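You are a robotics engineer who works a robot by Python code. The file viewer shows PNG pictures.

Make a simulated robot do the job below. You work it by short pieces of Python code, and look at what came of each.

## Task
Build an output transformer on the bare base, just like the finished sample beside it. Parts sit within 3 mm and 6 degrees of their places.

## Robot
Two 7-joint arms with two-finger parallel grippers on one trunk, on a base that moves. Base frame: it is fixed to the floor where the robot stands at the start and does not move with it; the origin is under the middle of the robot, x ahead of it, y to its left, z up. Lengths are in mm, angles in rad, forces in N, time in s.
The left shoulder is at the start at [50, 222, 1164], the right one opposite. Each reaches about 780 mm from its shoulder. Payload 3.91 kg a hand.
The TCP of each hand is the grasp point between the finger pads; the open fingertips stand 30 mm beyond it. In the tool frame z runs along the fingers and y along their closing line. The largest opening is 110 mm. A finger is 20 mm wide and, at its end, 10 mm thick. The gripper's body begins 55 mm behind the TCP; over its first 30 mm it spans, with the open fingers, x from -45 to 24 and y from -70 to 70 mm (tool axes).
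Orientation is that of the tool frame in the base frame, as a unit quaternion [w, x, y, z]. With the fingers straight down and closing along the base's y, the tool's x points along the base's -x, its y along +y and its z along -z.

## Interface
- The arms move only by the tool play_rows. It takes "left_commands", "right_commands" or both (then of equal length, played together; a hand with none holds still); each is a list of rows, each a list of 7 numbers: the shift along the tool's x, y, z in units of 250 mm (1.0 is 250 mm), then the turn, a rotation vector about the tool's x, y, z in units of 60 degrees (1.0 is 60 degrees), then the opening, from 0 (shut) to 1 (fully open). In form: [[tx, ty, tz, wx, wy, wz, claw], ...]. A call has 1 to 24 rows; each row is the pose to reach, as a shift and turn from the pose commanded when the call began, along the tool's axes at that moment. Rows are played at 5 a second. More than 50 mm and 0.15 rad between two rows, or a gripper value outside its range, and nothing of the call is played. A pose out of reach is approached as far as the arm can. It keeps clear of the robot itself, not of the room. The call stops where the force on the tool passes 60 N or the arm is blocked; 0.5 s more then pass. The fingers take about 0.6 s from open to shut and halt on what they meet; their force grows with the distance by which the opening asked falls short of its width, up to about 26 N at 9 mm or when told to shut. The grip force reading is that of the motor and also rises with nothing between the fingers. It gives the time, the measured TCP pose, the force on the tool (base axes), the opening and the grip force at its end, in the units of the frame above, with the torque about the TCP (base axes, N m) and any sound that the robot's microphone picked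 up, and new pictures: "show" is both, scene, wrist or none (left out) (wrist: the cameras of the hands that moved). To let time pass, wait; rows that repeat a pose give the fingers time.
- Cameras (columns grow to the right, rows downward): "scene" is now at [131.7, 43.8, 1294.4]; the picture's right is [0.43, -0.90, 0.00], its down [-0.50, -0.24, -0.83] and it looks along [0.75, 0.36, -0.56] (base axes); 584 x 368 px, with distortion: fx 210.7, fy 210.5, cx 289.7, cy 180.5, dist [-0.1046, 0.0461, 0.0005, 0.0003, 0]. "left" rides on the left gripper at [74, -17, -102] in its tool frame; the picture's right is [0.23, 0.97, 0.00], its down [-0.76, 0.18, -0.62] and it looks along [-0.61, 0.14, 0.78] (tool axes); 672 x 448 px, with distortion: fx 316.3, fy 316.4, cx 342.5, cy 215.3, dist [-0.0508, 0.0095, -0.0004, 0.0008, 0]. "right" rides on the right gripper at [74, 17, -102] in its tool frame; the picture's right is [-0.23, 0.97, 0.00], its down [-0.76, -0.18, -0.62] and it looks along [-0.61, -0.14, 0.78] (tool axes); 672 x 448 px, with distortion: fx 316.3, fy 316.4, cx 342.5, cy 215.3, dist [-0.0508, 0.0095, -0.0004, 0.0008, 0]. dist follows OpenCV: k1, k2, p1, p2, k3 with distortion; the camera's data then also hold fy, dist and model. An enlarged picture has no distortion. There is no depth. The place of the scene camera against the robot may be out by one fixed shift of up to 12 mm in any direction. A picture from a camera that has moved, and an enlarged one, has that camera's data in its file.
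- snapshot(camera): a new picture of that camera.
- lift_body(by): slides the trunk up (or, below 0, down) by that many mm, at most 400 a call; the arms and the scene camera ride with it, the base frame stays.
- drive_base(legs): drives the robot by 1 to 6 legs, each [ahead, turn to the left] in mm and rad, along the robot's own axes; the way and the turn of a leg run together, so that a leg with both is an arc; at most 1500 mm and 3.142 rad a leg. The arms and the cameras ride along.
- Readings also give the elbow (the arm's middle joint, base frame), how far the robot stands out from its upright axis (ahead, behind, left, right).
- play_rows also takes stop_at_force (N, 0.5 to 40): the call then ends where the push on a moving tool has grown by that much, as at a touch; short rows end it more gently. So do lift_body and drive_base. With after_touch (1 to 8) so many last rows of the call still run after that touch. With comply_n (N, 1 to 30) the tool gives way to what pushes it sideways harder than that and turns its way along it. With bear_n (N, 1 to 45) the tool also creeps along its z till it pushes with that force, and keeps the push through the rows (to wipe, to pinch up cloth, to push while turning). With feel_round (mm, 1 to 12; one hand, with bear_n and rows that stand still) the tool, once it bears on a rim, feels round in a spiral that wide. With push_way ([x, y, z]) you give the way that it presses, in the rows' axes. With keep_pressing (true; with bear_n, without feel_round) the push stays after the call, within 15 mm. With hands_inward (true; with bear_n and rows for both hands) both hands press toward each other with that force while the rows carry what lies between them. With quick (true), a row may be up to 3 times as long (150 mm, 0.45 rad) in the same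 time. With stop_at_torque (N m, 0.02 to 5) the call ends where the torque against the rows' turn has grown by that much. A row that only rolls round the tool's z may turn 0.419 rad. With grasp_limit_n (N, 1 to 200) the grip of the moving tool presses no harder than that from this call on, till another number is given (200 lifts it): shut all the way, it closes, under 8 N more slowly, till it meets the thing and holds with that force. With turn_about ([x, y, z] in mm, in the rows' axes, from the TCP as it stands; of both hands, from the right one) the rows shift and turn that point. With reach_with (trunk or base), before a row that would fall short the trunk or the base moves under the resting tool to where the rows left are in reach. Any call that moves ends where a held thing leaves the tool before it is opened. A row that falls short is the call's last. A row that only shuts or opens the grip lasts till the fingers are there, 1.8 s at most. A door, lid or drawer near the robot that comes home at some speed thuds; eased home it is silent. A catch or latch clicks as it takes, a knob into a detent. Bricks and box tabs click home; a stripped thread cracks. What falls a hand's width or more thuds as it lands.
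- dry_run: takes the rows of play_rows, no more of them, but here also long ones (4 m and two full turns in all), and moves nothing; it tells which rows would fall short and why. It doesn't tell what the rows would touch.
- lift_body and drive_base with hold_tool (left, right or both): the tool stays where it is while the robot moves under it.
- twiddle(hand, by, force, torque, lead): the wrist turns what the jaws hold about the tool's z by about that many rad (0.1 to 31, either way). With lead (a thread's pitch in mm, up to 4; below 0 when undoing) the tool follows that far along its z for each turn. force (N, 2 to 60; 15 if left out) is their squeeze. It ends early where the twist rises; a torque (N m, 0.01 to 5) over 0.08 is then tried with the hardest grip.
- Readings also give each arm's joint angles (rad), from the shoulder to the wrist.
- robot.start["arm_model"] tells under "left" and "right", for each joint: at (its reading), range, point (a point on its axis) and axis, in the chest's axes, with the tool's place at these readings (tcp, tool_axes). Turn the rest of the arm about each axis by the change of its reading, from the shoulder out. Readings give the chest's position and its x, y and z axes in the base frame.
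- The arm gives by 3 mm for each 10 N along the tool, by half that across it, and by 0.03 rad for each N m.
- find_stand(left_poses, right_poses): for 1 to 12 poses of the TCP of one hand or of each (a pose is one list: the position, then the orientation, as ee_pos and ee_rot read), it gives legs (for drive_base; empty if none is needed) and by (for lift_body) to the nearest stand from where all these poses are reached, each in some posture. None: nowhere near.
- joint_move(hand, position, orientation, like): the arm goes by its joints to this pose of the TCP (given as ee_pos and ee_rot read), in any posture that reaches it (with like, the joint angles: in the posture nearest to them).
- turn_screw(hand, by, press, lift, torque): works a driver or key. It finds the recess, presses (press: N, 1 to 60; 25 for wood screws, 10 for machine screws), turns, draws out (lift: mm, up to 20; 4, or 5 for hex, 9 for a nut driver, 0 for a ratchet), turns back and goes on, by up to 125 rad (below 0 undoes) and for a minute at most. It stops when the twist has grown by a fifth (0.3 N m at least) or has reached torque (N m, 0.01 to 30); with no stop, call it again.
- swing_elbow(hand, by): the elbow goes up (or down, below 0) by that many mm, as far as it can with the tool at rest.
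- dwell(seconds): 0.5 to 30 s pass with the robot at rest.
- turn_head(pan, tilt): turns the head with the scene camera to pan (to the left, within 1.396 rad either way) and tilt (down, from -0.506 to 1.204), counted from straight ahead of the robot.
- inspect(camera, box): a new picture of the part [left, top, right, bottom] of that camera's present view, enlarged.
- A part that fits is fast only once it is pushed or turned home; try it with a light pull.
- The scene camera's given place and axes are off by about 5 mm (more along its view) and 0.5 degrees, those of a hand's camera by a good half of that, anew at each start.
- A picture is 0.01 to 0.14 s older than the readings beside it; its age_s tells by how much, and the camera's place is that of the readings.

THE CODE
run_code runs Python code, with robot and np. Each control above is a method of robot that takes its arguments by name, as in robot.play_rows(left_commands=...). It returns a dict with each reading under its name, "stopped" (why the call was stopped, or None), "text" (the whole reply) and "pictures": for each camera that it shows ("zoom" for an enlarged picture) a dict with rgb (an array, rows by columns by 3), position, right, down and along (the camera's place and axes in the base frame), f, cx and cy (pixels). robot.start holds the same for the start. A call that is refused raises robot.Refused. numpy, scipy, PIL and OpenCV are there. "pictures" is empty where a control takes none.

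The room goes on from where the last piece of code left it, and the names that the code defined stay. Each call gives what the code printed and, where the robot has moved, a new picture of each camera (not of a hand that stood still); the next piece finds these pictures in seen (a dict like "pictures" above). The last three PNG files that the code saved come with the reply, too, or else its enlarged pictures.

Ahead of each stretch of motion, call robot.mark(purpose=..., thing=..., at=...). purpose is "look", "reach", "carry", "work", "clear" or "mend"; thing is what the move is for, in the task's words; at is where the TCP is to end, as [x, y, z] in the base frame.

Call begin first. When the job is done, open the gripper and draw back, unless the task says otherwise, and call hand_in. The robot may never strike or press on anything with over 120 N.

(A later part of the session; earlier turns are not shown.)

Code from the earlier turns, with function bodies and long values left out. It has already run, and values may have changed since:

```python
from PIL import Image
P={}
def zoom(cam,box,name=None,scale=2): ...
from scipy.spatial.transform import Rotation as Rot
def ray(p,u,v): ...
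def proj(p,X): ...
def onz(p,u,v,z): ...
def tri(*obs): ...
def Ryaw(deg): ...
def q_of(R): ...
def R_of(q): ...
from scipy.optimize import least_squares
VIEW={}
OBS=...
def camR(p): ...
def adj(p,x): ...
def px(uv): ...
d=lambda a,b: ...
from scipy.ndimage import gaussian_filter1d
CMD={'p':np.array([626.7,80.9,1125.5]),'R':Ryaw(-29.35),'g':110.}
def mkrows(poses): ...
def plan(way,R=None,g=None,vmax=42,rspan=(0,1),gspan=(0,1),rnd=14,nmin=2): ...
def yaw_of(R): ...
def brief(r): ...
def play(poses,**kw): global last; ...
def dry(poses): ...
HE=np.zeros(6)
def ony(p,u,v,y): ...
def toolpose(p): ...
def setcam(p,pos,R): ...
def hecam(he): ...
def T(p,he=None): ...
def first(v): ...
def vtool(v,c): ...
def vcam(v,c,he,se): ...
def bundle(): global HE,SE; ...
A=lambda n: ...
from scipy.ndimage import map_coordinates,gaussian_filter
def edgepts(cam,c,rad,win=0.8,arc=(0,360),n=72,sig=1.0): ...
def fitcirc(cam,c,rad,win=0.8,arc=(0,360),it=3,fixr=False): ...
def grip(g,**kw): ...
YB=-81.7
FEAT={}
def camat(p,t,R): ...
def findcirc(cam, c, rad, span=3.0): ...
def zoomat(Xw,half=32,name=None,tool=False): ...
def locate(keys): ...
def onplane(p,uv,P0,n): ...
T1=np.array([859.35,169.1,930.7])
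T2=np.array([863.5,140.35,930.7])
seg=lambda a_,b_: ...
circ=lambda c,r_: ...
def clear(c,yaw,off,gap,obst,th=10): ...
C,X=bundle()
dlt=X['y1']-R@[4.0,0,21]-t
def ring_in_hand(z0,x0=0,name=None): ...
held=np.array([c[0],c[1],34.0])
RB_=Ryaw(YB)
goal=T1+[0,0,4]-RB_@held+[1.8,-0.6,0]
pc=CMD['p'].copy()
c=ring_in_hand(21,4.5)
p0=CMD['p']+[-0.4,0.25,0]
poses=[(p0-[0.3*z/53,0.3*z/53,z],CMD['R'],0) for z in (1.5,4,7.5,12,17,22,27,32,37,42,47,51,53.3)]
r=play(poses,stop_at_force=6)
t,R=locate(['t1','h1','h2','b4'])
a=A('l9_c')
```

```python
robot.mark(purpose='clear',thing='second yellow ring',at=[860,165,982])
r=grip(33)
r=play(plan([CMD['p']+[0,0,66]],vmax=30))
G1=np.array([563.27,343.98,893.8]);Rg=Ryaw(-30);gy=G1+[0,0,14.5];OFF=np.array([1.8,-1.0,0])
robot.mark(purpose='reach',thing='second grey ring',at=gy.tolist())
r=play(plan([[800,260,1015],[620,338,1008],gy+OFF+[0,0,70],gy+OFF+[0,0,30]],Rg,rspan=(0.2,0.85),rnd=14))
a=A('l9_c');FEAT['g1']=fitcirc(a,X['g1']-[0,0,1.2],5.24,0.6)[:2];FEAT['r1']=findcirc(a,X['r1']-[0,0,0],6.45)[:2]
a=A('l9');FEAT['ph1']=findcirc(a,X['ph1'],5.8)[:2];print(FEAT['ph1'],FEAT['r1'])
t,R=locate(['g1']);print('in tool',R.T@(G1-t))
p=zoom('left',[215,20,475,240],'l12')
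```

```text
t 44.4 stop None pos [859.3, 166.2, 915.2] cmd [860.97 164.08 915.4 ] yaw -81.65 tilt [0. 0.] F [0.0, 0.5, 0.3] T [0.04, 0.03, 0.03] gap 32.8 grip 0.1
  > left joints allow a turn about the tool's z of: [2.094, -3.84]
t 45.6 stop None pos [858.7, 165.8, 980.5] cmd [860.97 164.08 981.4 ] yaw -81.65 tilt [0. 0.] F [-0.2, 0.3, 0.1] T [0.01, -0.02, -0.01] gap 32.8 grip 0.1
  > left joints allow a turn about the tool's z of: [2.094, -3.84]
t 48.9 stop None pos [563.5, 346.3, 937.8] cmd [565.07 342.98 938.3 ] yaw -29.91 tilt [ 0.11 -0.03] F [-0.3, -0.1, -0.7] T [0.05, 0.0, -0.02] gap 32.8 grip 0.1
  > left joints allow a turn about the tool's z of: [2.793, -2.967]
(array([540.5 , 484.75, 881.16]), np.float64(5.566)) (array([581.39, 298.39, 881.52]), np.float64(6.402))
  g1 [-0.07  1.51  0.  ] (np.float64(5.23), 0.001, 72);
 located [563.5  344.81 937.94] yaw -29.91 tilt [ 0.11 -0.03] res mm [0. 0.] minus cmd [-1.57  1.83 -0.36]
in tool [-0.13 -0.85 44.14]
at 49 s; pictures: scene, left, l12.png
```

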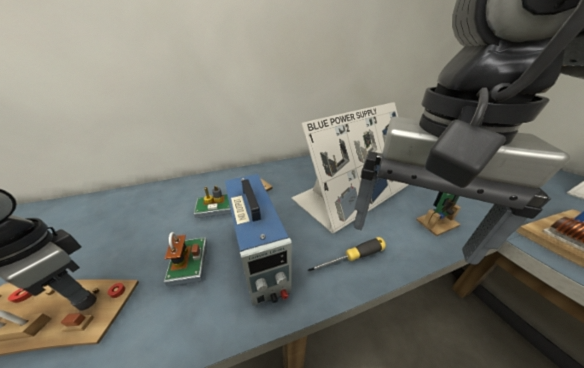

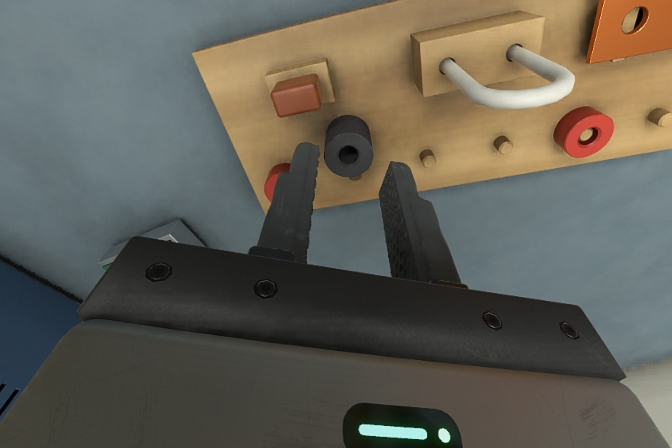

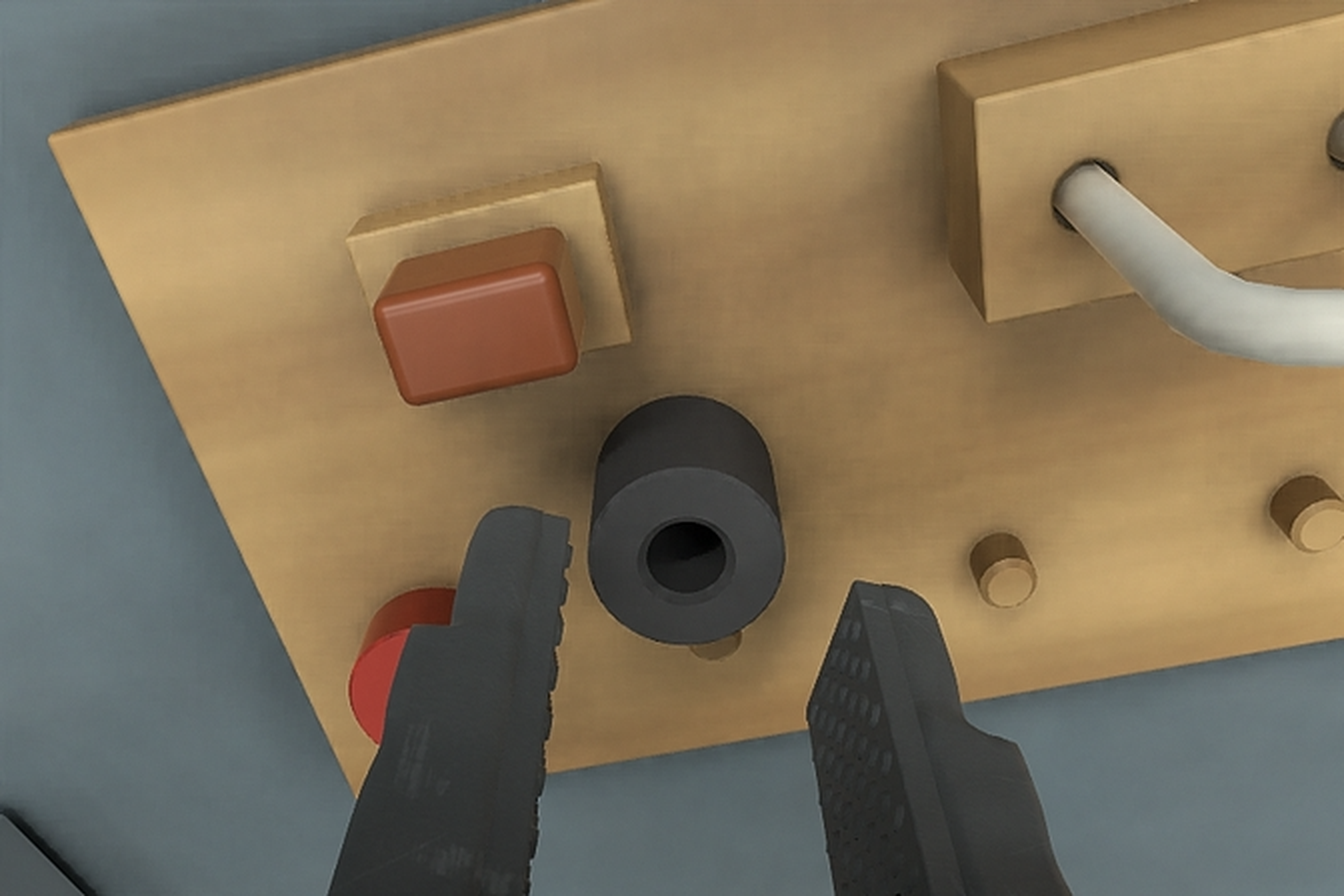

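```python
p=zoom('left',[255,52,345,122],'l12_c',1);VIEW['l12']=VIEW['l12_c']='L12'
OBS['l12']=dict(g1=(686,561),c1=(48,138),cb1=(346,239),cb2=(596,179),cb4=(628,342),ub1=(974,101),ub2=(986,322),peg2=(1008,586))
OBS['l9_c']=dict(g1=(817,720),cb1=(388,122),cb2=(773,184),cb4=(815,413),r1=(488,791))
dlt=G1+[0,0,14.5]-t+[-0.4,0,0]
r=play(plan([CMD['p']+[dlt[0],dlt[1],-10],CMD['p']+dlt],vmax=14,rnd=4))
assert np.linalg.norm(r['left_wrist_force'])<3
r=grip(0,grasp_limit_n=20)
assert 22<r['left_finger_gap']<27
c=ring_in_hand(14.5)
robot.mark(purpose='carry',thing='second grey ring onto the left tube',at=[859.4,169,934])
held=np.array([c[0],c[1],39.9])
goal=T1+[0,0,4]-RB_@held+[1.6,-0.3,0]
pc=CMD['p'].copy()
r=play(plan([pc+[2,0,50],[630,320,1012],[830,190,1015],goal+[0,0,25],goal],RB_,rspan=(0.17,0.85),rnd=10))
c=ring_in_hand(14.5);held[:2]=c[:2]
t,R=locate(['h1','h2','b1','b4']);print('miss',t+R@held-T1)
p=zoom('left',[250,70,450,250],'l13',1)
p=zoom('scene',[185,165,240,220],'s13',1)
```

```text
t 49.9 stop None pos [562.8, 343.3, 907.9] cmd [564.44 342.15 908.66] yaw -29.91 tilt [0. 0.] F [0.9, 0.0, -1.0] T [0.02, 0.03, 0.0] gap 32.8 grip 0.0
  > left joints allow a turn about the tool's z of: [2.967, -2.967]
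t 50.7 stop None pos [562.8, 343.4, 908.0] cmd [564.44 342.15 908.66] yaw -29.91 tilt [0. 0.] F [-0.2, 0.3, 0.9] T [0.04, 0.0, -0.02] gap 25.1 grip 17.8
  > left joints allow a turn about the tool's z of: [2.967, -2.967]
 ring in hand (array([-0.3 , -0.04, 15.7 ]), np.float64(5.224), 0.002, 72) (array([-0.28, -0.03, 15.  ]), np.float64(12.934), 0.024, 72)
t 53.7 stop None pos [857.8, 169.3, 973.0] cmd [860.95 169.1  974.6 ] yaw -81.81 tilt [0. 0.] F [0.5, -0.9, -0.9] T [-0.04, 0.01, 0.02] gap 25.1 grip 17.4
  > left joints allow a turn about the tool's z of: [2.094, -3.84]
 ring in hand (array([-0.34, -0.05, 15.7 ]), np.float64(5.227), 0.002, 72) (array([-0.32, -0.04, 15.  ]), np.float64(12.919), 0.019, 72)
  h1 [-0.94  0.23  0.  ] (np.float64(1.812), 0.025, 72);  h2 [-0.94  0.29  0.  ] (np.float64(1.833), 0.027, 72);  b1 [-1.11  0.14  0.  ] (np.float64(2.441), 0.04, 72);  b4 [-0.96  0.13  0.  ] (np.float64(2.17), 0.021, 72);
 located [858.75 169.27 973.51] yaw -81.84 tilt [ 0.01 -0.  ] res mm [ 0.01 -0.01  0.01  0.01 -0.01  0.   -0.01 -0.  ] minus cmd [-2.2   0.17 -1.09]
miss [-0.59 -0.17  2.91]
at 54 s; pictures: scene, left, l12_c.png, l13.png, s13.png
```

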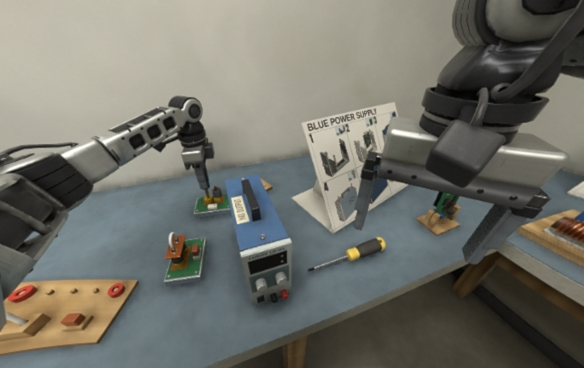

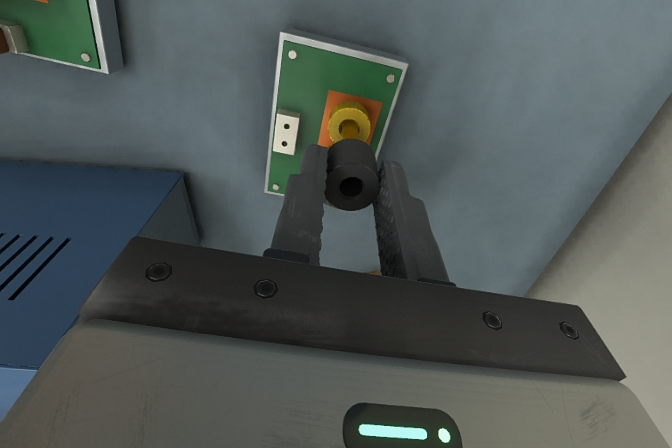

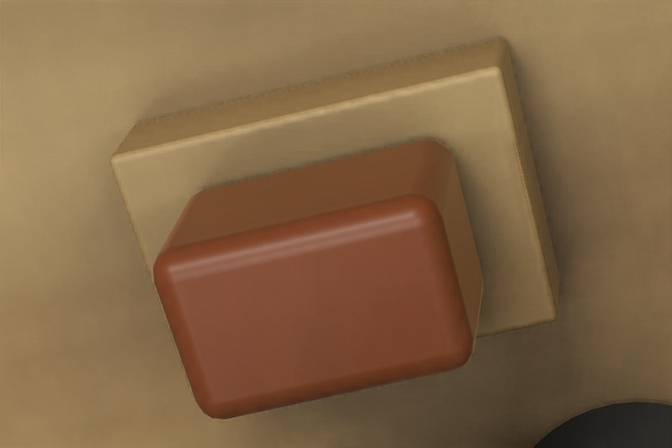

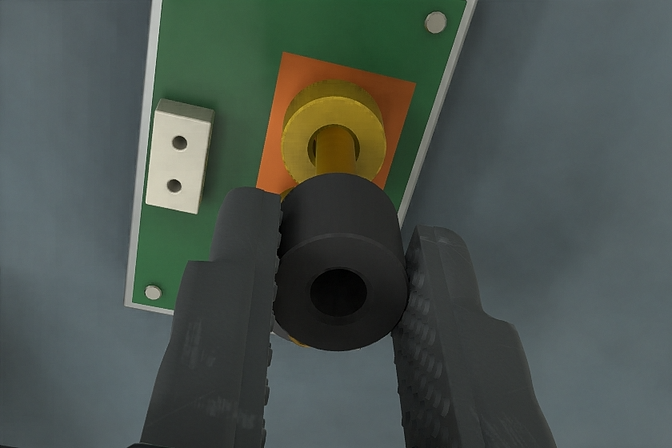

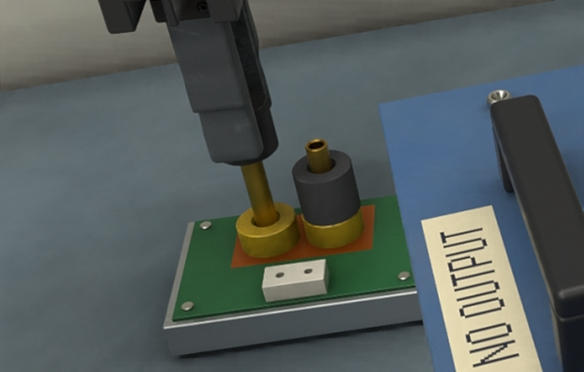

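```python
poses=[(np.array([861.05-.15*z/40,168.85-.25*z/40,974.6-z]),CMD['R'],0) for z in (1.5,4,7.5,12,17,22,27,32,36,39,40.2)]
r=play(poses,stop_at_force=6)
t,R=locate(['t1','h1','h2','b4']);print('ring bottom',t+R@held,T1)
p=zoom('left',[250,70,450,250],'l14',1)
p=zoom('scene',[185,165,240,220],'s14',1)
p=zoom('left',[0,20,130,130],'l14s',1)
```

```text
t 56.3 stop None pos [858.2, 170.4, 934.9] cmd [860.9 168.6 934.4] yaw -81.81 tilt [ 0.09 -0.08] F [-0.7, 0.6, -0.7] T [0.0, -0.02, 0.01] gap 25.1 grip 17.6
  > left joints allow a turn about the tool's z of: [2.094, -3.84]
  t1 [-0.45  0.2   0.  ] (np.float64(3.425), 0.042, 72);  h1 [-0.31  0.45  0.  ] (np.float64(1.826), 0.044, 72);  h2 [-0.32  0.45  0.  ] (np.float64(1.846), 0.025, 72);  b4 [-0.16  0.66  0.  ] (np.float64(2.411), 0.066, 72);
 located [858.68 169.95 934.58] yaw -81.69 tilt [-0.17 -0.12] res mm [-0.08 -0.04  0.   -0.02  0.02 -0.01  0.04  0.12] minus cmd [-2.22  1.35  0.18]
ring bottom [858.56 169.53 894.68] [859.35 169.1  930.7 ]
at 56 s; pictures: scene, left, l14.png, s14.png, l14s.png
```

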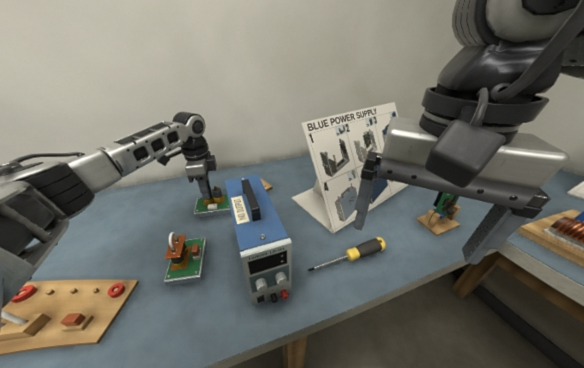

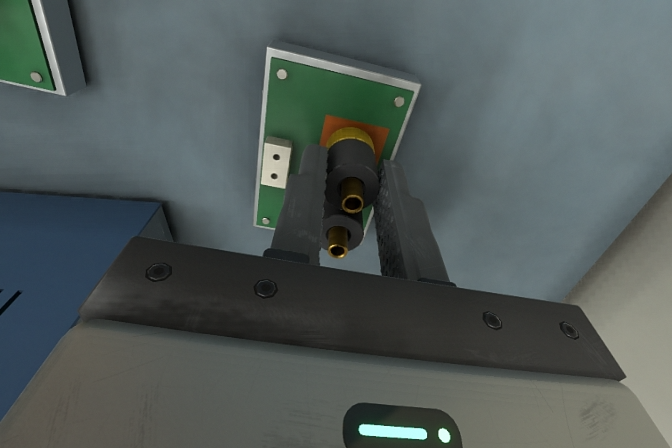

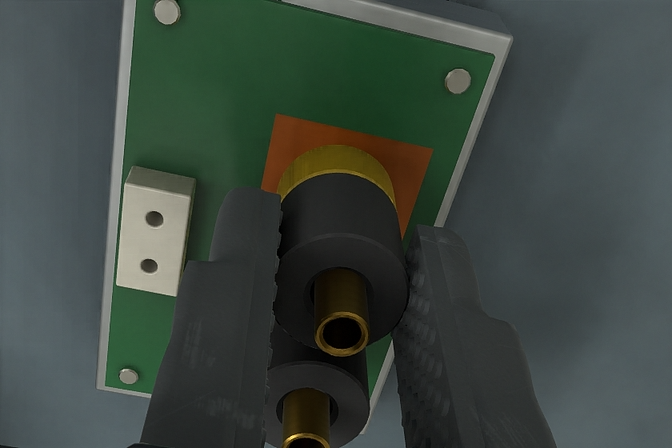

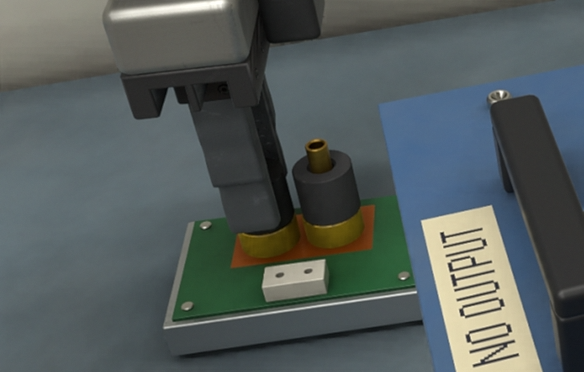

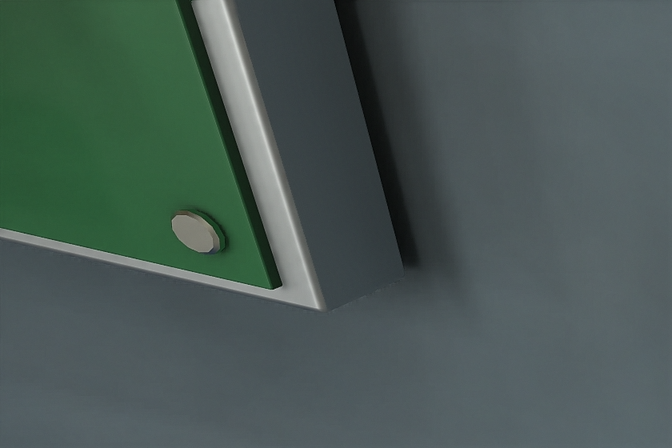

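```python
robot.mark(purpose='clear',thing='second grey ring',at=[859,169,982])
r=grip(34)
r=play(plan([CMD['p']+[0,0,47]],vmax=30))
OBS['l3_p'].pop('pa');OBS['l2_p'].pop('pa')
PC=(X['ph1']+X['ph2'])/2;v=X['pb']-X['pc'];yp=-90-np.degrees(np.arctan2(v[0],v[1]));print(PC,yp)
Rp=Ryaw(yp);gp=PC+[0,0,22.5];OFF=np.array([1.3,-1.3,0])
robot.mark(purpose='reach',thing='top plate',at=gp.tolist())
r=play(plan([[800,260,1012],[590,490,1010],gp+OFF+[0,0,75],gp+OFF+[0,0,30]],Rp,g=40,rspan=(0.2,0.85),rnd=14))
p=zoom('left',[215,20,475,240],'l15')
```

```text
t 56.9 stop None pos [858.3, 170.6, 934.7] cmd [860.9 168.6 934.4] yaw -81.72 tilt [ 0.09 -0.07] F [-0.4, -0.2, 0.3] T [0.0, -0.01, 0.01] gap 33.9 grip 0.1
  > left joints allow a turn about the tool's z of: [2.094, -3.84]
t 57.7 stop None pos [858.6, 170.6, 981.0] cmd [860.9 168.6 981.4] yaw -81.72 tilt [0.16 0.01] F [-0.1, 1.0, -0.1] T [0.01, 0.0, -0.01] gap 33.9 grip 0.0
  > left joints allow a turn about the tool's z of: [2.094, -3.84]
[541.76 499.27 881.24] -94.45114936313377
t 61.3 stop None pos [542.1, 499.3, 933.1] cmd [543.06 497.97 933.74] yaw -94.62 tilt [ 0.07 -0.25] F [-0.1, -0.2, 0.2] T [0.0, 0.02, -0.01] gap 40.2 grip 0.1
  > left joints allow a turn about the tool's z of: [1.222, -5.411]
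at 61 s; pictures: scene, left, l15.png
```

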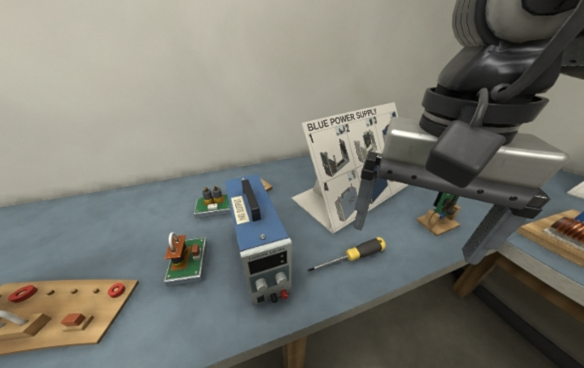

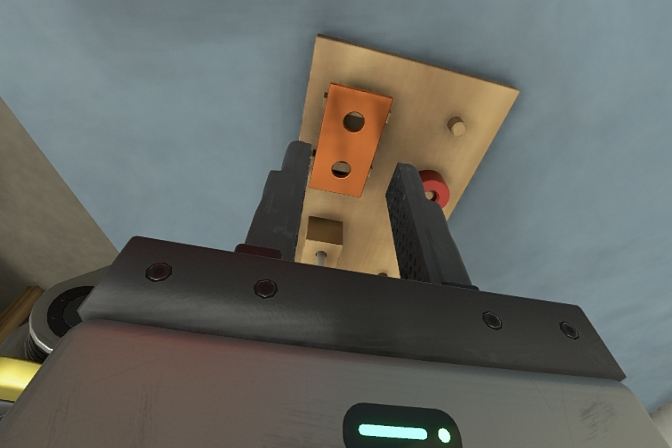

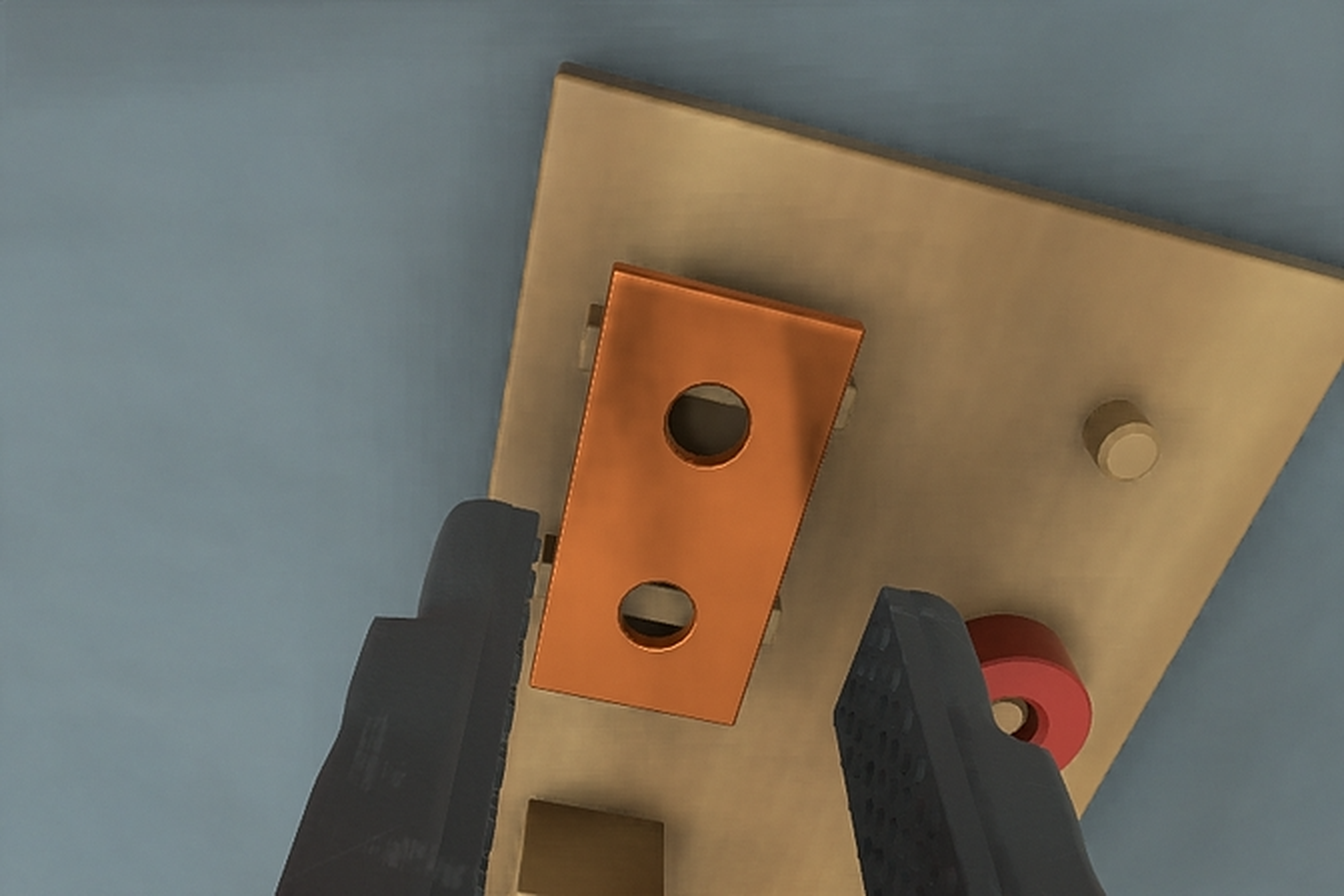

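```python
VIEW['l15']='L15';OBS['l15']=dict(c4=(556,74),pb=(863,331),pc=(735,724),pd=(530,686),ph2=(708,425),ph1=(657,616))
C,X=bundle()
t,R=vtool('L15',C['L15']);print('tool',t,yaw_of(R),np.degrees(R[:2,2]),'minus cmd',t-CMD['p'])
a=A('l15');tl=lambda Q: R.T@(Q-t)
for k in ('pb','pc','pd','ph1','ph2'): print(k,X[k],tl(X[k]))
print('pa',tl(onz(a,*px((612,271)),881.1)))
for k in ('ph1','ph2'): f=fitcirc(a,X[k],5.6,.6);print(tl(f[0]),f[1:])
for n,uvs in (('l15',[(585,326),(580,369),(541,563),(535,596)]),('l3_p',[(863,513),(850,554),(782,745),(768,775)]),('l9',[(1088,143),(1138,149)])):
    print(n,[tl(onz(A(n),*px(uv),878.4)) for uv in uvs])
print('thickness',[ (z,tl(onz(A('l3_p'),*px((710,370)),z))) for z in (879,878.5,878)])
```

```text
res s1_b3 ub1 [ 1.08 -2.82]
HE [ 1.68 -4.44 -1.5 ] [-0.02 -0.02 -0.01] SE [1.07 1.59 1.91] [0.25 0.39 0.34] [0.08 0.49]
tool [543.28 498.69 934.02] -94.61723705057848 [ 0.21 -0.18] minus cmd [0.22 0.72 0.29]
pb [559.85 528.51 881.19] [31.21 13.92 52.8 ]
pc [555.15 467.6  880.79] [-29.89  14.13  53.38]
pd [523.78 470.07 880.84] [-29.95 -17.33  53.2 ]
ph1 [540.62 484.91 881.27] [-13.8   -1.74  52.79]
ph2 [543.   513.86 881.39] [15.25 -1.7  52.58]
pa [ 30.98 -17.57  52.77]
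[-13.55  -1.88  52.79] (np.float64(5.557), 0.047, 72)
[15.31 -1.81 52.58] (np.float64(5.615), 0.048, 72)
l15 [array([ 23.  , -19.43,  55.48]), array([ 17.56, -19.02,  55.5 ]), array([-10.77, -19.2 ,  55.58]), array([-16.19, -19.15,  55.6 ])]
l3_p [array([23.2 , 15.98, 55.62]), array([17.92, 16.21, 55.64]), array([-10.48,  16.59,  55.72]), array([-15.71,  16.29,  55.73])]
l9 [array([-17.26, -18.89,  55.6 ]), array([-11.12, -19.15,  55.58])]
thickness [(879, array([31.8 , -2.27, 54.93])), (878.5, array([31.56, -2.34, 55.43])), (878, array([31.31, -2.42, 55.93]))]
at 61 s; pictures: none, as the robot has not moved
```

```python
dlt=R@[2.2,-1.9,29.2]
r=play(plan([CMD['p']+[dlt[0],dlt[1],-12],CMD['p']+dlt],vmax=12,rnd=4))
assert np.linalg.norm(r['left_wrist_force'])<3
def plate_in_hand(z0,x0):
    out=[]
    for s in (1,-1):
        c=np.array([x0+14.5*s,0,z0]);p=zoomat(c,36,tool=True);f=findcirc(T(p),c,5.58);out.append(f[0]);print('  hole',f)
    v=out[0]-out[1];print('  spacing',np.linalg.norm(v),'angle',np.degrees(np.arctan2(v[1],v[0])));return out
hh=plate_in_hand(23.6,-1.4)
assert abs(hh[0][1]+hh[1][1])<3
r=grip(0,grasp_limit_n=20)
hh=plate_in_hand(23.6,-1.4)
p=zoom('left',[250,70,450,250],'l16',1)
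```

```text
t 62.8 stop None pos [541.4, 503.1, 903.4] cmd [541.44 500.22 904.52] yaw -94.62 tilt [ 0.23 -0.25] F [0.9, 0.1, -0.2] T [-0.01, -0.03, 0.01] gap 40.2 grip 0.0
  > left joints allow a turn about the tool's z of: [1.222, -5.411]
  hole (array([12.15,  0.4 , 23.6 ]), np.float64(5.496), 0.12, 72)
  hole (array([-16.81,   0.02,  23.6 ]), np.float64(5.615), 0.044, 72)
  spacing 28.97071887073092 angle 0.7556746701497322
t 63.3 stop None pos [541.6, 502.6, 903.5] cmd [541.44 500.22 904.52] yaw -94.62 tilt [ 0.23 -0.25] F [-0.3, -0.7, 0.3] T [0.06, 0.0, 0.01] gap 31.5 grip 14.8
  > left joints allow a turn about the tool's z of: [1.222, -5.411]
  hole (array([12.34,  0.23, 23.6 ]), np.float64(5.483), 0.14, 72)
  hole (array([-16.7 ,  -0.13,  23.6 ]), np.float64(5.617), 0.045, 72)
  spacing 29.03971929550105 angle 0.6951244399146372
at 63 s; pictures: scene, left, l16.png
```

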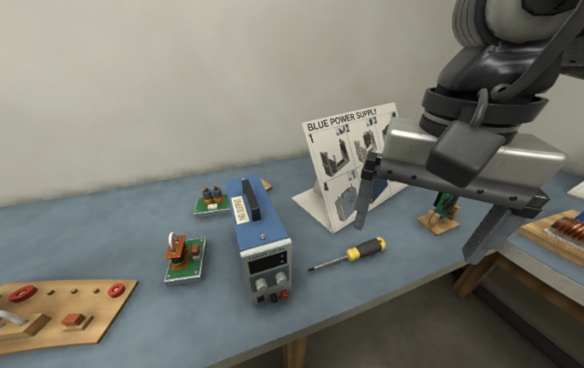

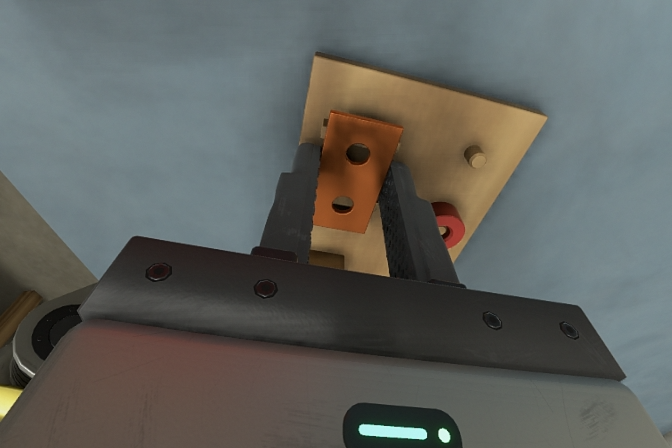

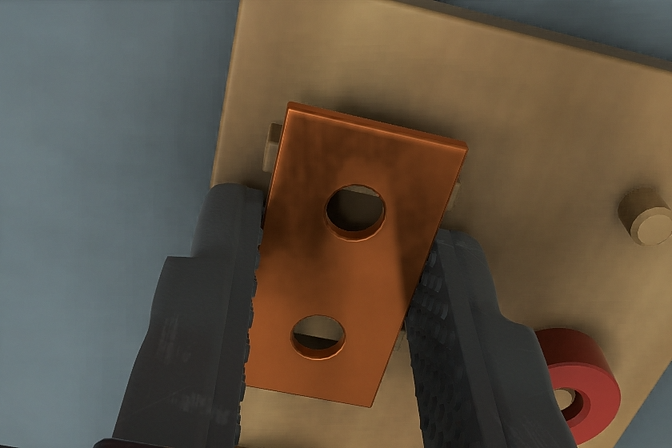

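```python
TM=(T1+T2)/2;held=np.array([-2.2,0.05,26.8])
robot.mark(purpose='carry',thing='top plate onto the tubes',at=[861.1,157,947])
goal=TM+[0,0,4]-RB_@held+[1.8,-0.4,0]
pc=CMD['p'].copy()
r=play(plan([pc+[0,0,45],[620,465,1005],[830,195,1005],goal+[0,0,25],goal],RB_,rspan=(0.17,0.85),rnd=10,vmax=38))
hh=plate_in_hand(23.6,-2.2)
t,R=locate(['h1','h2','b1','b4'])
for h,TT in zip(hh,(T1,T2)): print('miss',t+R@(h+[0,0,3.2])-TT)
p=zoom('left',[270,100,430,245],'l17',2)
p=zoom('scene',[185,165,240,220],'s17',2)
```

```text
t 67.3 stop None pos [862.7, 158.6, 959.7] cmd [862.86 156.49 961.5 ] yaw -81.97 tilt [0.32 0.02] F [-0.2, 0.6, -0.1] T [-0.02, 0.02, 0.02] gap 31.5 grip 18.2
  > left joints allow a turn about the tool's z of: [2.094, -3.84]
  hole (array([12.1 ,  0.15, 23.6 ]), np.float64(5.37), 0.057, 72)
  hole (array([-16.79,   0.05,  23.6 ]), np.float64(5.376), 0.047, 72)
  spacing 28.891504901374752 angle 0.20059693093870934
  h1 [1.29 0.43 0.  ] (np.float64(1.828), 0.024, 72);  h2 [1.3  0.52 0.  ] (np.float64(1.834), 0.042, 72);  b1 [1.09 0.22 0.  ] (np.float64(2.411), 0.047, 72);  b4 [1.39 0.26 0.  ] (np.float64(2.168), 0.02, 72);
 located [861.43 158.5  960.52] yaw -81.96 tilt [0.31 0.03] res mm [-0.02 -0.02  0.    0.01 -0.01  0.01  0.03  0.  ] minus cmd [-1.43  2.01 -0.98]
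miss [0.68 1.42 3.01]
miss [0.47 1.55 3.02]
at 67 s; pictures: scene, left, l17.png, s17.png
```

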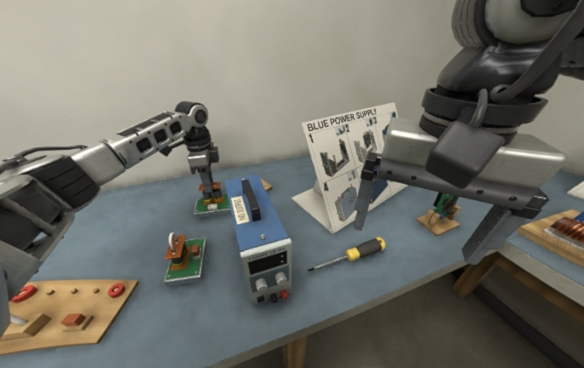

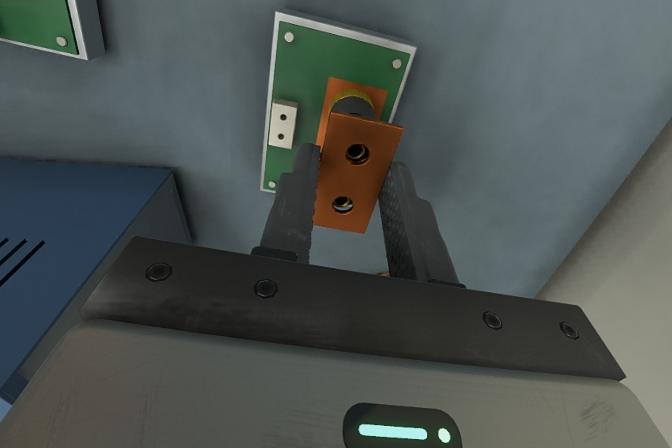

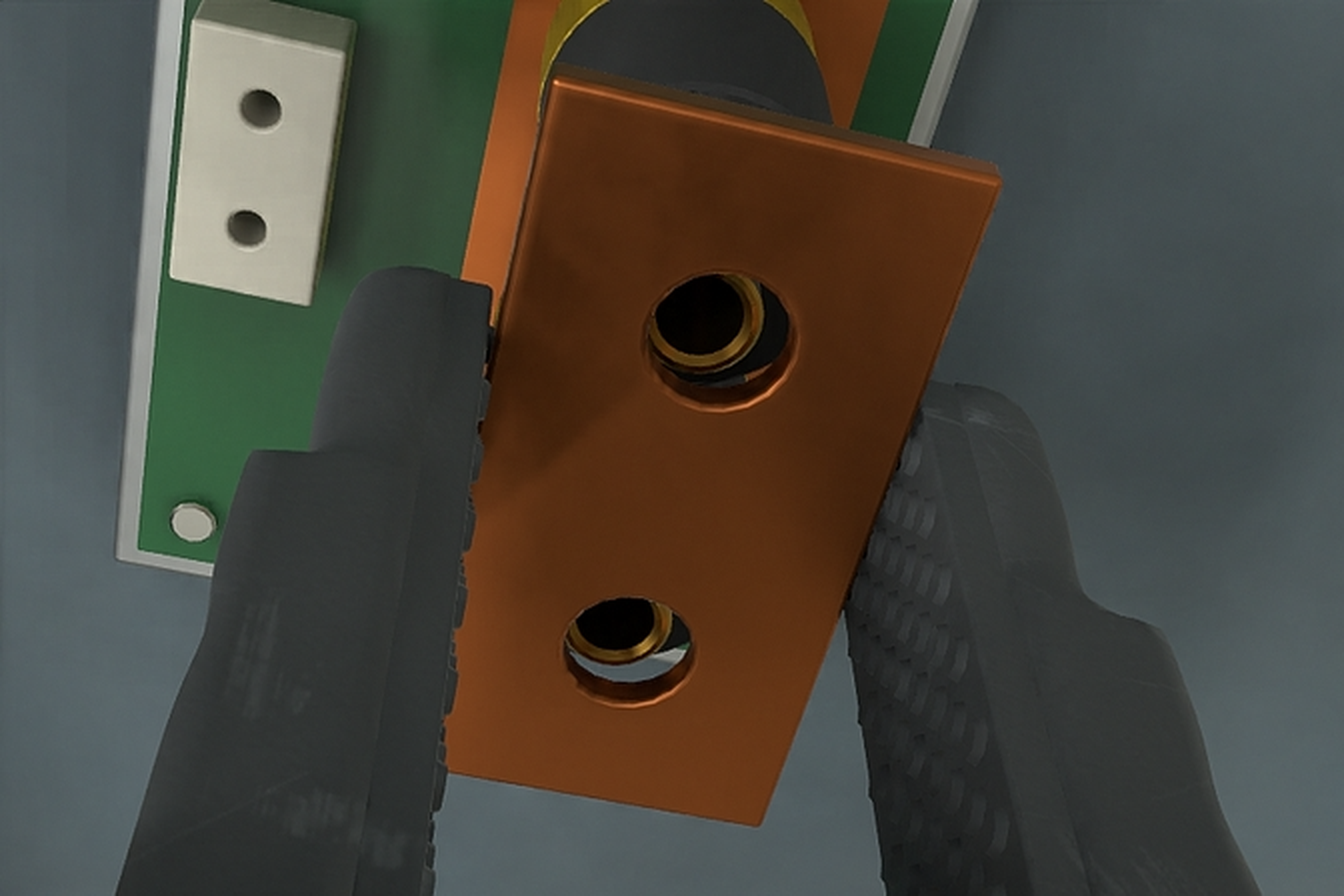

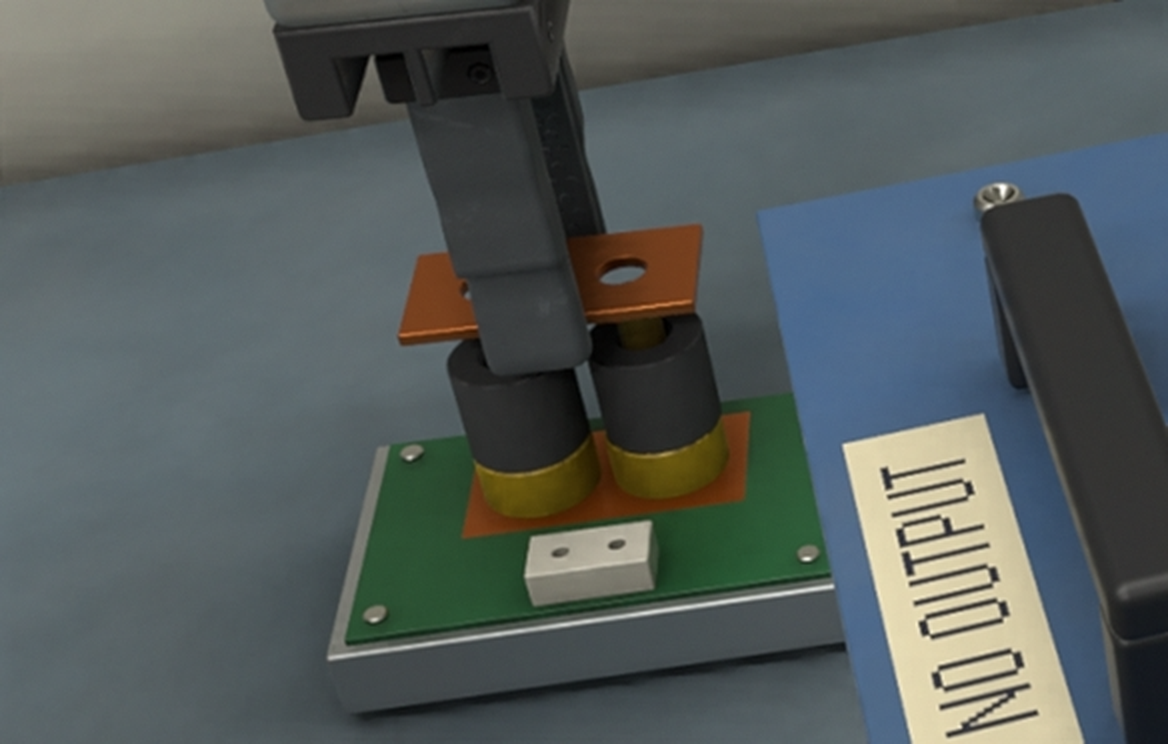

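```python
XB={k:FEAT[k][0].copy() for k in ('b1','b3','b4','h1','h2')}
def scenecam(p,obs):
    q=setcam(p,*vcam('S1',C['S1'],HE,SE))
    def res(x):
        c=adj(q,x);return np.r_[x[:3]/1.5,x[3:]/.003,np.concatenate([(proj(c,XB[k])-px(uv))/0.4 for k,uv in obs.items()])]
    s=least_squares(res,np.zeros(6),x_scale=[1,1,1,.01,.01,.01]);print('scene res',s.fun[6:]*.4);return adj(q,s.x)
sq=scenecam(P['s17'],dict(b1=(412,452),b3=(808,553),b4=(375,613),h1=(560,552),h2=(617,544)))
a=camat(P['l17'],t,R)
for n,u1,u2 in (('near-left',(552,82),(399,335)),('far-left',(1002,183),(418,255)),('far-right',(761,827),(702,225)),('hole',(630,652),(623,270))):
    Q,e=tri((a,*px(u1)),(sq,*px(u2)));print(n,R.T@(Q-t),e)
cam=T(P['l17'])
for z in (22.6,23.6):
    q=[onz(cam,*px(u),z) for u in ((552,82),(1002,183),(761,827))];print(z,np.linalg.norm(q[0]-q[1]),np.linalg.norm(q[1]-q[2]),(q[0]+q[2])/2)
for k in ('t1','t2'): print(k,fitcirc(a,FEAT[k][0],3.34,0.5,(200,370)))
```

```text
scene res [-0.59 -0.17  0.28  0.07  0.31  0.04  0.07 -0.06 -0.05  0.12]
near-left [ 28.24 -15.75  23.45] [0.01 0.01]
far-left [28.42 15.84 23.69] [0.13 0.13]
far-right [-33.3   15.93  24.39] [0.18 0.18]
hole [-17.02   0.24  24.  ] [0.02 0.02]
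22.6 31.375327613402682 60.68453935033168 [-1.72 -0.13 22.6 ]
23.6 31.62414157008567 61.16578246375149 [-2.33  0.04 23.6 ]
t1 (array([859.27, 168.92, 930.2 ]), np.float64(3.323), 0.024, 72)
t2 (array([863.45, 140.1 , 930.2 ]), np.float64(3.31), 0.022, 72)
at 67 s; pictures: none, as the robot has not moved
```

```python
p0=CMD['p']+[-0.65,-1.65,0]
poses=[(p0-[0,0,z],Ryaw(YB+0.25),0) for z in (0.4,1.3,2.8,5,8,11,13,13.7)]
r=play(poses,stop_at_force=5)
hh=plate_in_hand(23.6,-2.2)
t,R=locate(['t1','h1','h2','b4'])
for h,TT in zip(hh,(T1,T2)): print('miss',t+R@(h+[0,0,3.2])-TT)
p=zoom('left',[270,100,430,245],'l18',1)
p=zoom('scene',[185,165,240,220],'s18',1)
```

```text
t 69.1 stop stopped in row 6 (left hand): the force on the tool changed by as much as was asked; the commanded pose now lies on the row's line, as far along as the tool got pos [861.8, 156.0, 956.1] cmd [861.8 156.  956.1] yaw -81.40 tilt [0.16 0.01] F [-0.3, -0.2, 0.2] T [0.02, -0.01, -0.02] gap 31.5 grip 17.7
  > left joints allow a turn about the tool's z of: [2.094, -3.84]
  > stopped in row 6 (left hand): the force on the tool changed by as much as was asked; the commanded pose now lies on the row's line, as far along as the tool got
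  hole (array([12.05,  0.29, 23.6 ]), np.float64(5.238), 0.098, 72)
  hole (array([-16.92,   0.04,  23.6 ]), np.float64(5.317), 0.069, 72)
  spacing 28.974117236341563 angle 0.47951035593367836
  t1 [ 0.87 -0.39  0.  ] (np.float64(3.48), 0.049, 72);  h1 [ 1.05 -0.44  0.  ] (np.float64(1.824), 0.045, 72);  h2 [ 1.05 -0.42  0.  ] (np.float64(1.833), 0.044, 72);  b4 [ 1.01 -0.55  0.  ] (np.float64(2.173), 0.021, 72);
 located [860.81 156.59 956.54] yaw -81.45 tilt [0.14 0.03] res mm [-0.02  0.    0.02  0.    0.01 -0.01 -0.02  0.  ] minus cmd [-0.99  0.59  0.44]
miss [ 0.01 -0.54 -0.96]
miss [-0.07 -0.48 -0.96]
at 69 s; pictures: scene, left, l18.png, s18.png
```

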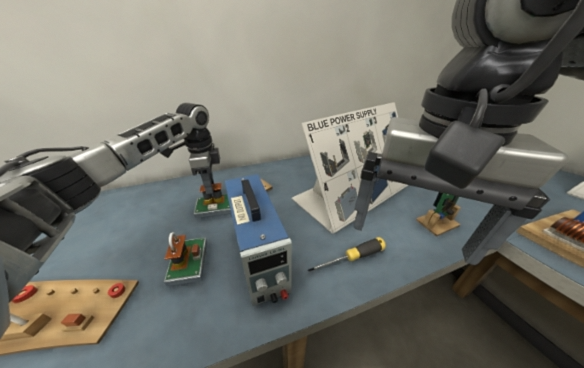

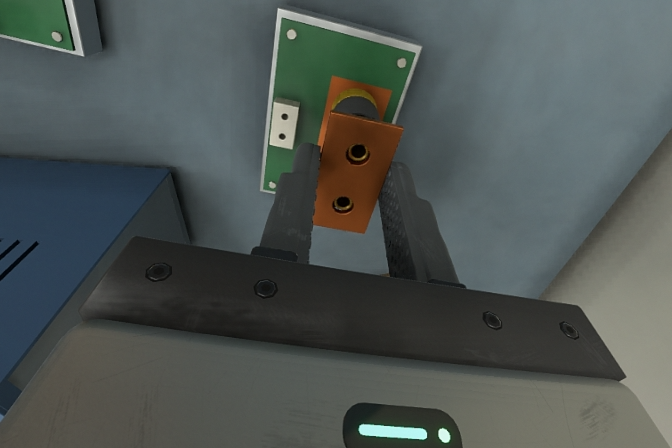

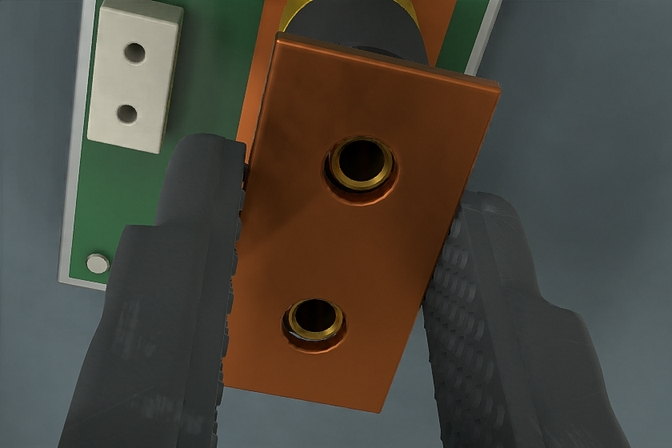

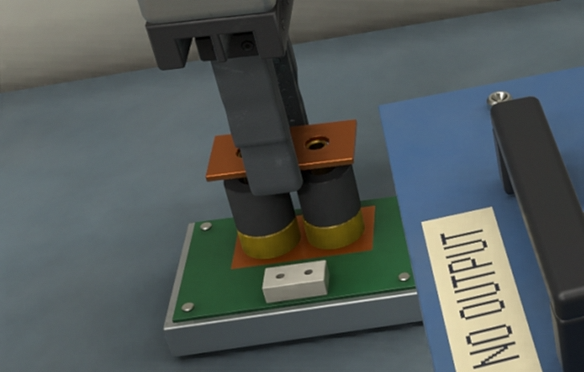

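```python
CMD['R']=Ryaw(YB+0.25);CMD['p']=np.array([p0[0],p0[1],957.2])
p1=CMD['p']+[-0.05,0.55,0]
poses=[(p1-[0,0,z],CMD['R'],0) for z in (0.0,0.8,2.5,5,7.5,9,9.7)]
r=play(poses,stop_at_force=6)
t,R=locate(['t1','h1','h2','b4'])
for h,TT in zip(hh,(T1,T2)): print('miss',t+R@(h+[0,0,3.2])-TT)
p=zoom('left',[270,100,430,245],'l18',1)
p=zoom('scene',[185,165,240,220],'s18',1)
```

```text
t 70.7 stop None pos [859.2, 157.6, 946.7] cmd [862.16 155.39 947.5 ] yaw -81.56 tilt [0.07 0.09] F [1.0, 1.0, 0.2] T [0.0, -0.02, -0.01] gap 31.5 grip 17.9
  > left joints allow a turn about the tool's z of: [2.094, -3.84]
  t1 [-1.52  1.15  0.  ] (np.float64(3.333), 0.016, 72);  h1 [-1.18  1.34  0.  ] (np.float64(1.84), 0.044, 72);  h2 [-1.18  1.46  0.  ] (np.float64(1.839), 0.042, 72);  b4 [-1.05  1.14  0.  ] (np.float64(2.165), 0.021, 72);
 located [860.49 156.89 947.66] yaw -81.48 tilt [-0.01 -0.04] res mm [-0.03 -0.06 -0.   -0.01  0.02  0.03  0.01  0.04] minus cmd [-1.67  1.5   0.16]
miss [-0.37 -0.27 -9.85]
miss [-0.47 -0.21 -9.83]
at 71 s; pictures: scene, left, l18.png, s18.png
```

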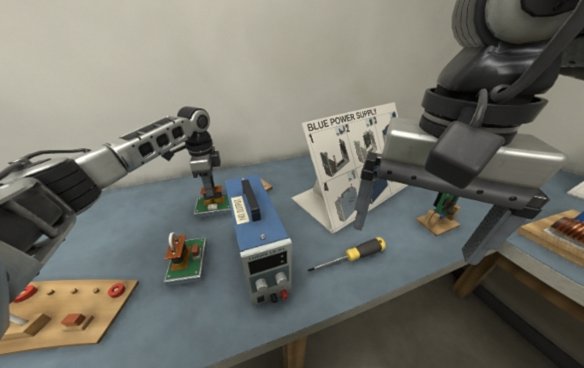

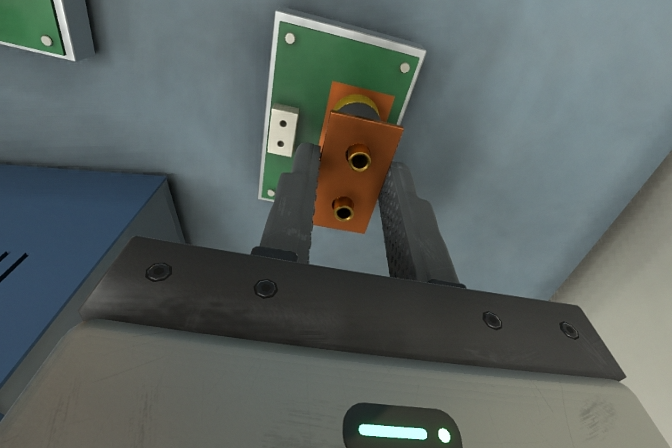

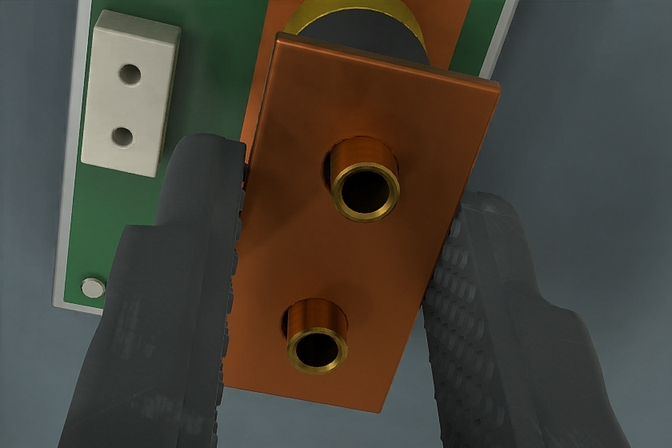

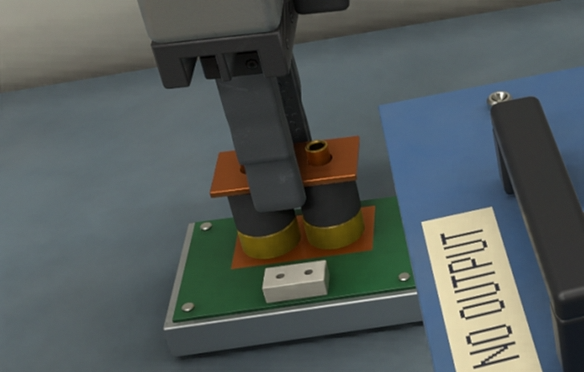

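```python
from PIL import ImageDraw
def Umodel(Lg,n=8,a0=0):
    # origin: centre of the arch; x along the link, z up
    pts=[];tg=[]
    for s in (-1,1):
        for z in np.linspace(-Lg,-1,n): pts.append([14.5*s,0,z]);tg.append([0,0,1])
    for a_ in np.radians(np.linspace(10,170,13)): pts.append([14.5*np.cos(a_),0,14.5*np.sin(a_)]);tg.append([-np.sin(a_),0,np.cos(a_)])
    return np.array(pts),np.array(tg,float)
def silh(cam,x,Rb,mod):
    R=Rot.from_rotvec(x[3:6]).as_matrix()@Rb;c=x[:3]+mod[0]@R.T;tg=mod[1]@R.T
    vd=c-cam['position'];vd/=np.linalg.norm(vd,axis=1)[:,None];nn=np.cross(tg,vd);nn/=np.linalg.norm(nn,axis=1)[:,None]
    return np.r_[c+x[6]*nn,c-x[6]*nn],np.r_[nn,-nn]
def fitU(cams,x0,Rb,mod,wins=(1.6,1.0,0.6,0.5),prior=(5,5,5,.1,.1,.1,.3)):
    x=np.array(x0,float);ims=[gaussian_filter(c['rgb'].astype(float),(.8,.8,0)) for c in cams]
    for w in wins:
        tg=[]
        for cam,im in zip(cams,ims):
            Q,N=silh(cam,x,Rb,mod);ss=np.linspace(-w,w,41);pts=Q[:,None]+ss[None,:,None]*N[:,None];uv=proj(cam,pts.reshape(-1,3))
            v=np.array([map_coordinates(im[...,k],[uv[:,1],uv[:,0]],order=1,mode='nearest') for k in range(3)]).T.reshape(len(Q),41,3)
            g=np.linalg.norm(np.gradient(gaussian_filter1d(v,1.2,axis=1),axis=1),axis=2);i=g.argmax(1)
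            ok=(i>0)&(i<40)&(g.max(1)*40/(2*w)>15);tg.append((pts[np.arange(len(Q)),i],N,ok))
        def res(y): return np.r_[(y-x0)/prior,np.concatenate([((silh(cam,y,Rb,mod)[0]-E)*N).sum(1)[ok]/.12 for cam,(E,N,ok) in zip(cams,tg)])]
        s=least_squares(res,x,loss='cauchy',x_scale=[1,1,1,.02,.02,.02,1]);x=s.x
    print('U',x[:3],'rot',np.degrees(x[3:6]),'rw %.2f'%x[6],'med %.3f'%(np.median(abs(s.fun[7:]))*.12),[int(o[2].sum()) for o in tg]);return x
def overlay(cams,ptss,name):
    ims=[]
    for cam,pts in zip(cams,ptss):
        im=Image.fromarray(cam['rgb']);dr=ImageDraw.Draw(im)
        for u,v in proj(cam,pts): dr.ellipse([u-1,v-1,u+1,v+1],fill=(255,0,255))
        ims.append(im)
    W=Image.new('RGB',(672*min(2,len(ims)),448*((len(ims)+1)//2)))
    for i,im in enumerate(ims): W.paste(im,(672*(i%2),448*(i//2)))
    W.save(name+'.png')
Rz=lambda dg: Rot.from_euler('z',dg,degrees=True).as_matrix()
cams=[A(n) for n in ('l9_u','l6','l_b2','s1_b3')];mod=Umodel(30)
xu=fitU(cams,[534.8,412.8,927.5,0,0,0,2.85],Rz(85.4),mod);overlay(cams,[silh(c,xu,Rz(85.4),mod)[0] for c in cams],'ovU')
cams=[A(n) for n in ('l1_sample','s1_sample','s_sample')];mod=Umodel(6,3);mc=(X['mp1']+X['mp2']+X['mp3']+X['mp4'])/4;print('sample plate',mc)
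print(onplane(cams[1],px((440,108)),mc,np.array([-.125,.992,0])))
for z0 in (938,941,944):
    xs=fitU(cams,[mc[0],mc[1],z0,0,0,0,2.85],Rz(7.2),mod,prior=(.7,.7,5,.02,.02,.02,.1))
overlay(cams,[silh(c,xs,Rz(7.2),mod)[0] for c in cams],'ovS')
```

```text
U [534.65 412.56 928.78] rot [-0.02  0.18 -0.36] rw 2.91 med 0.102 [58, 58, 58, 57]
sample plate [650.91 187.17 922.97]
[659.13 188.2  954.29]
U [651.04 187.34 941.72] rot [-0.01  0.24 -0.17] rw 2.82 med 0.162 [36, 37, 35]
U [651.01 187.31 941.67] rot [ 0.05  0.03 -0.12] rw 2.84 med 0.160 [37, 37, 35]
U [651.04 187.34 941.67] rot [ 0.07  0.04 -0.15] rw 2.83 med 0.164 [37, 37, 35]
at 71 s; pictures: ovU.png, ovS.png
```

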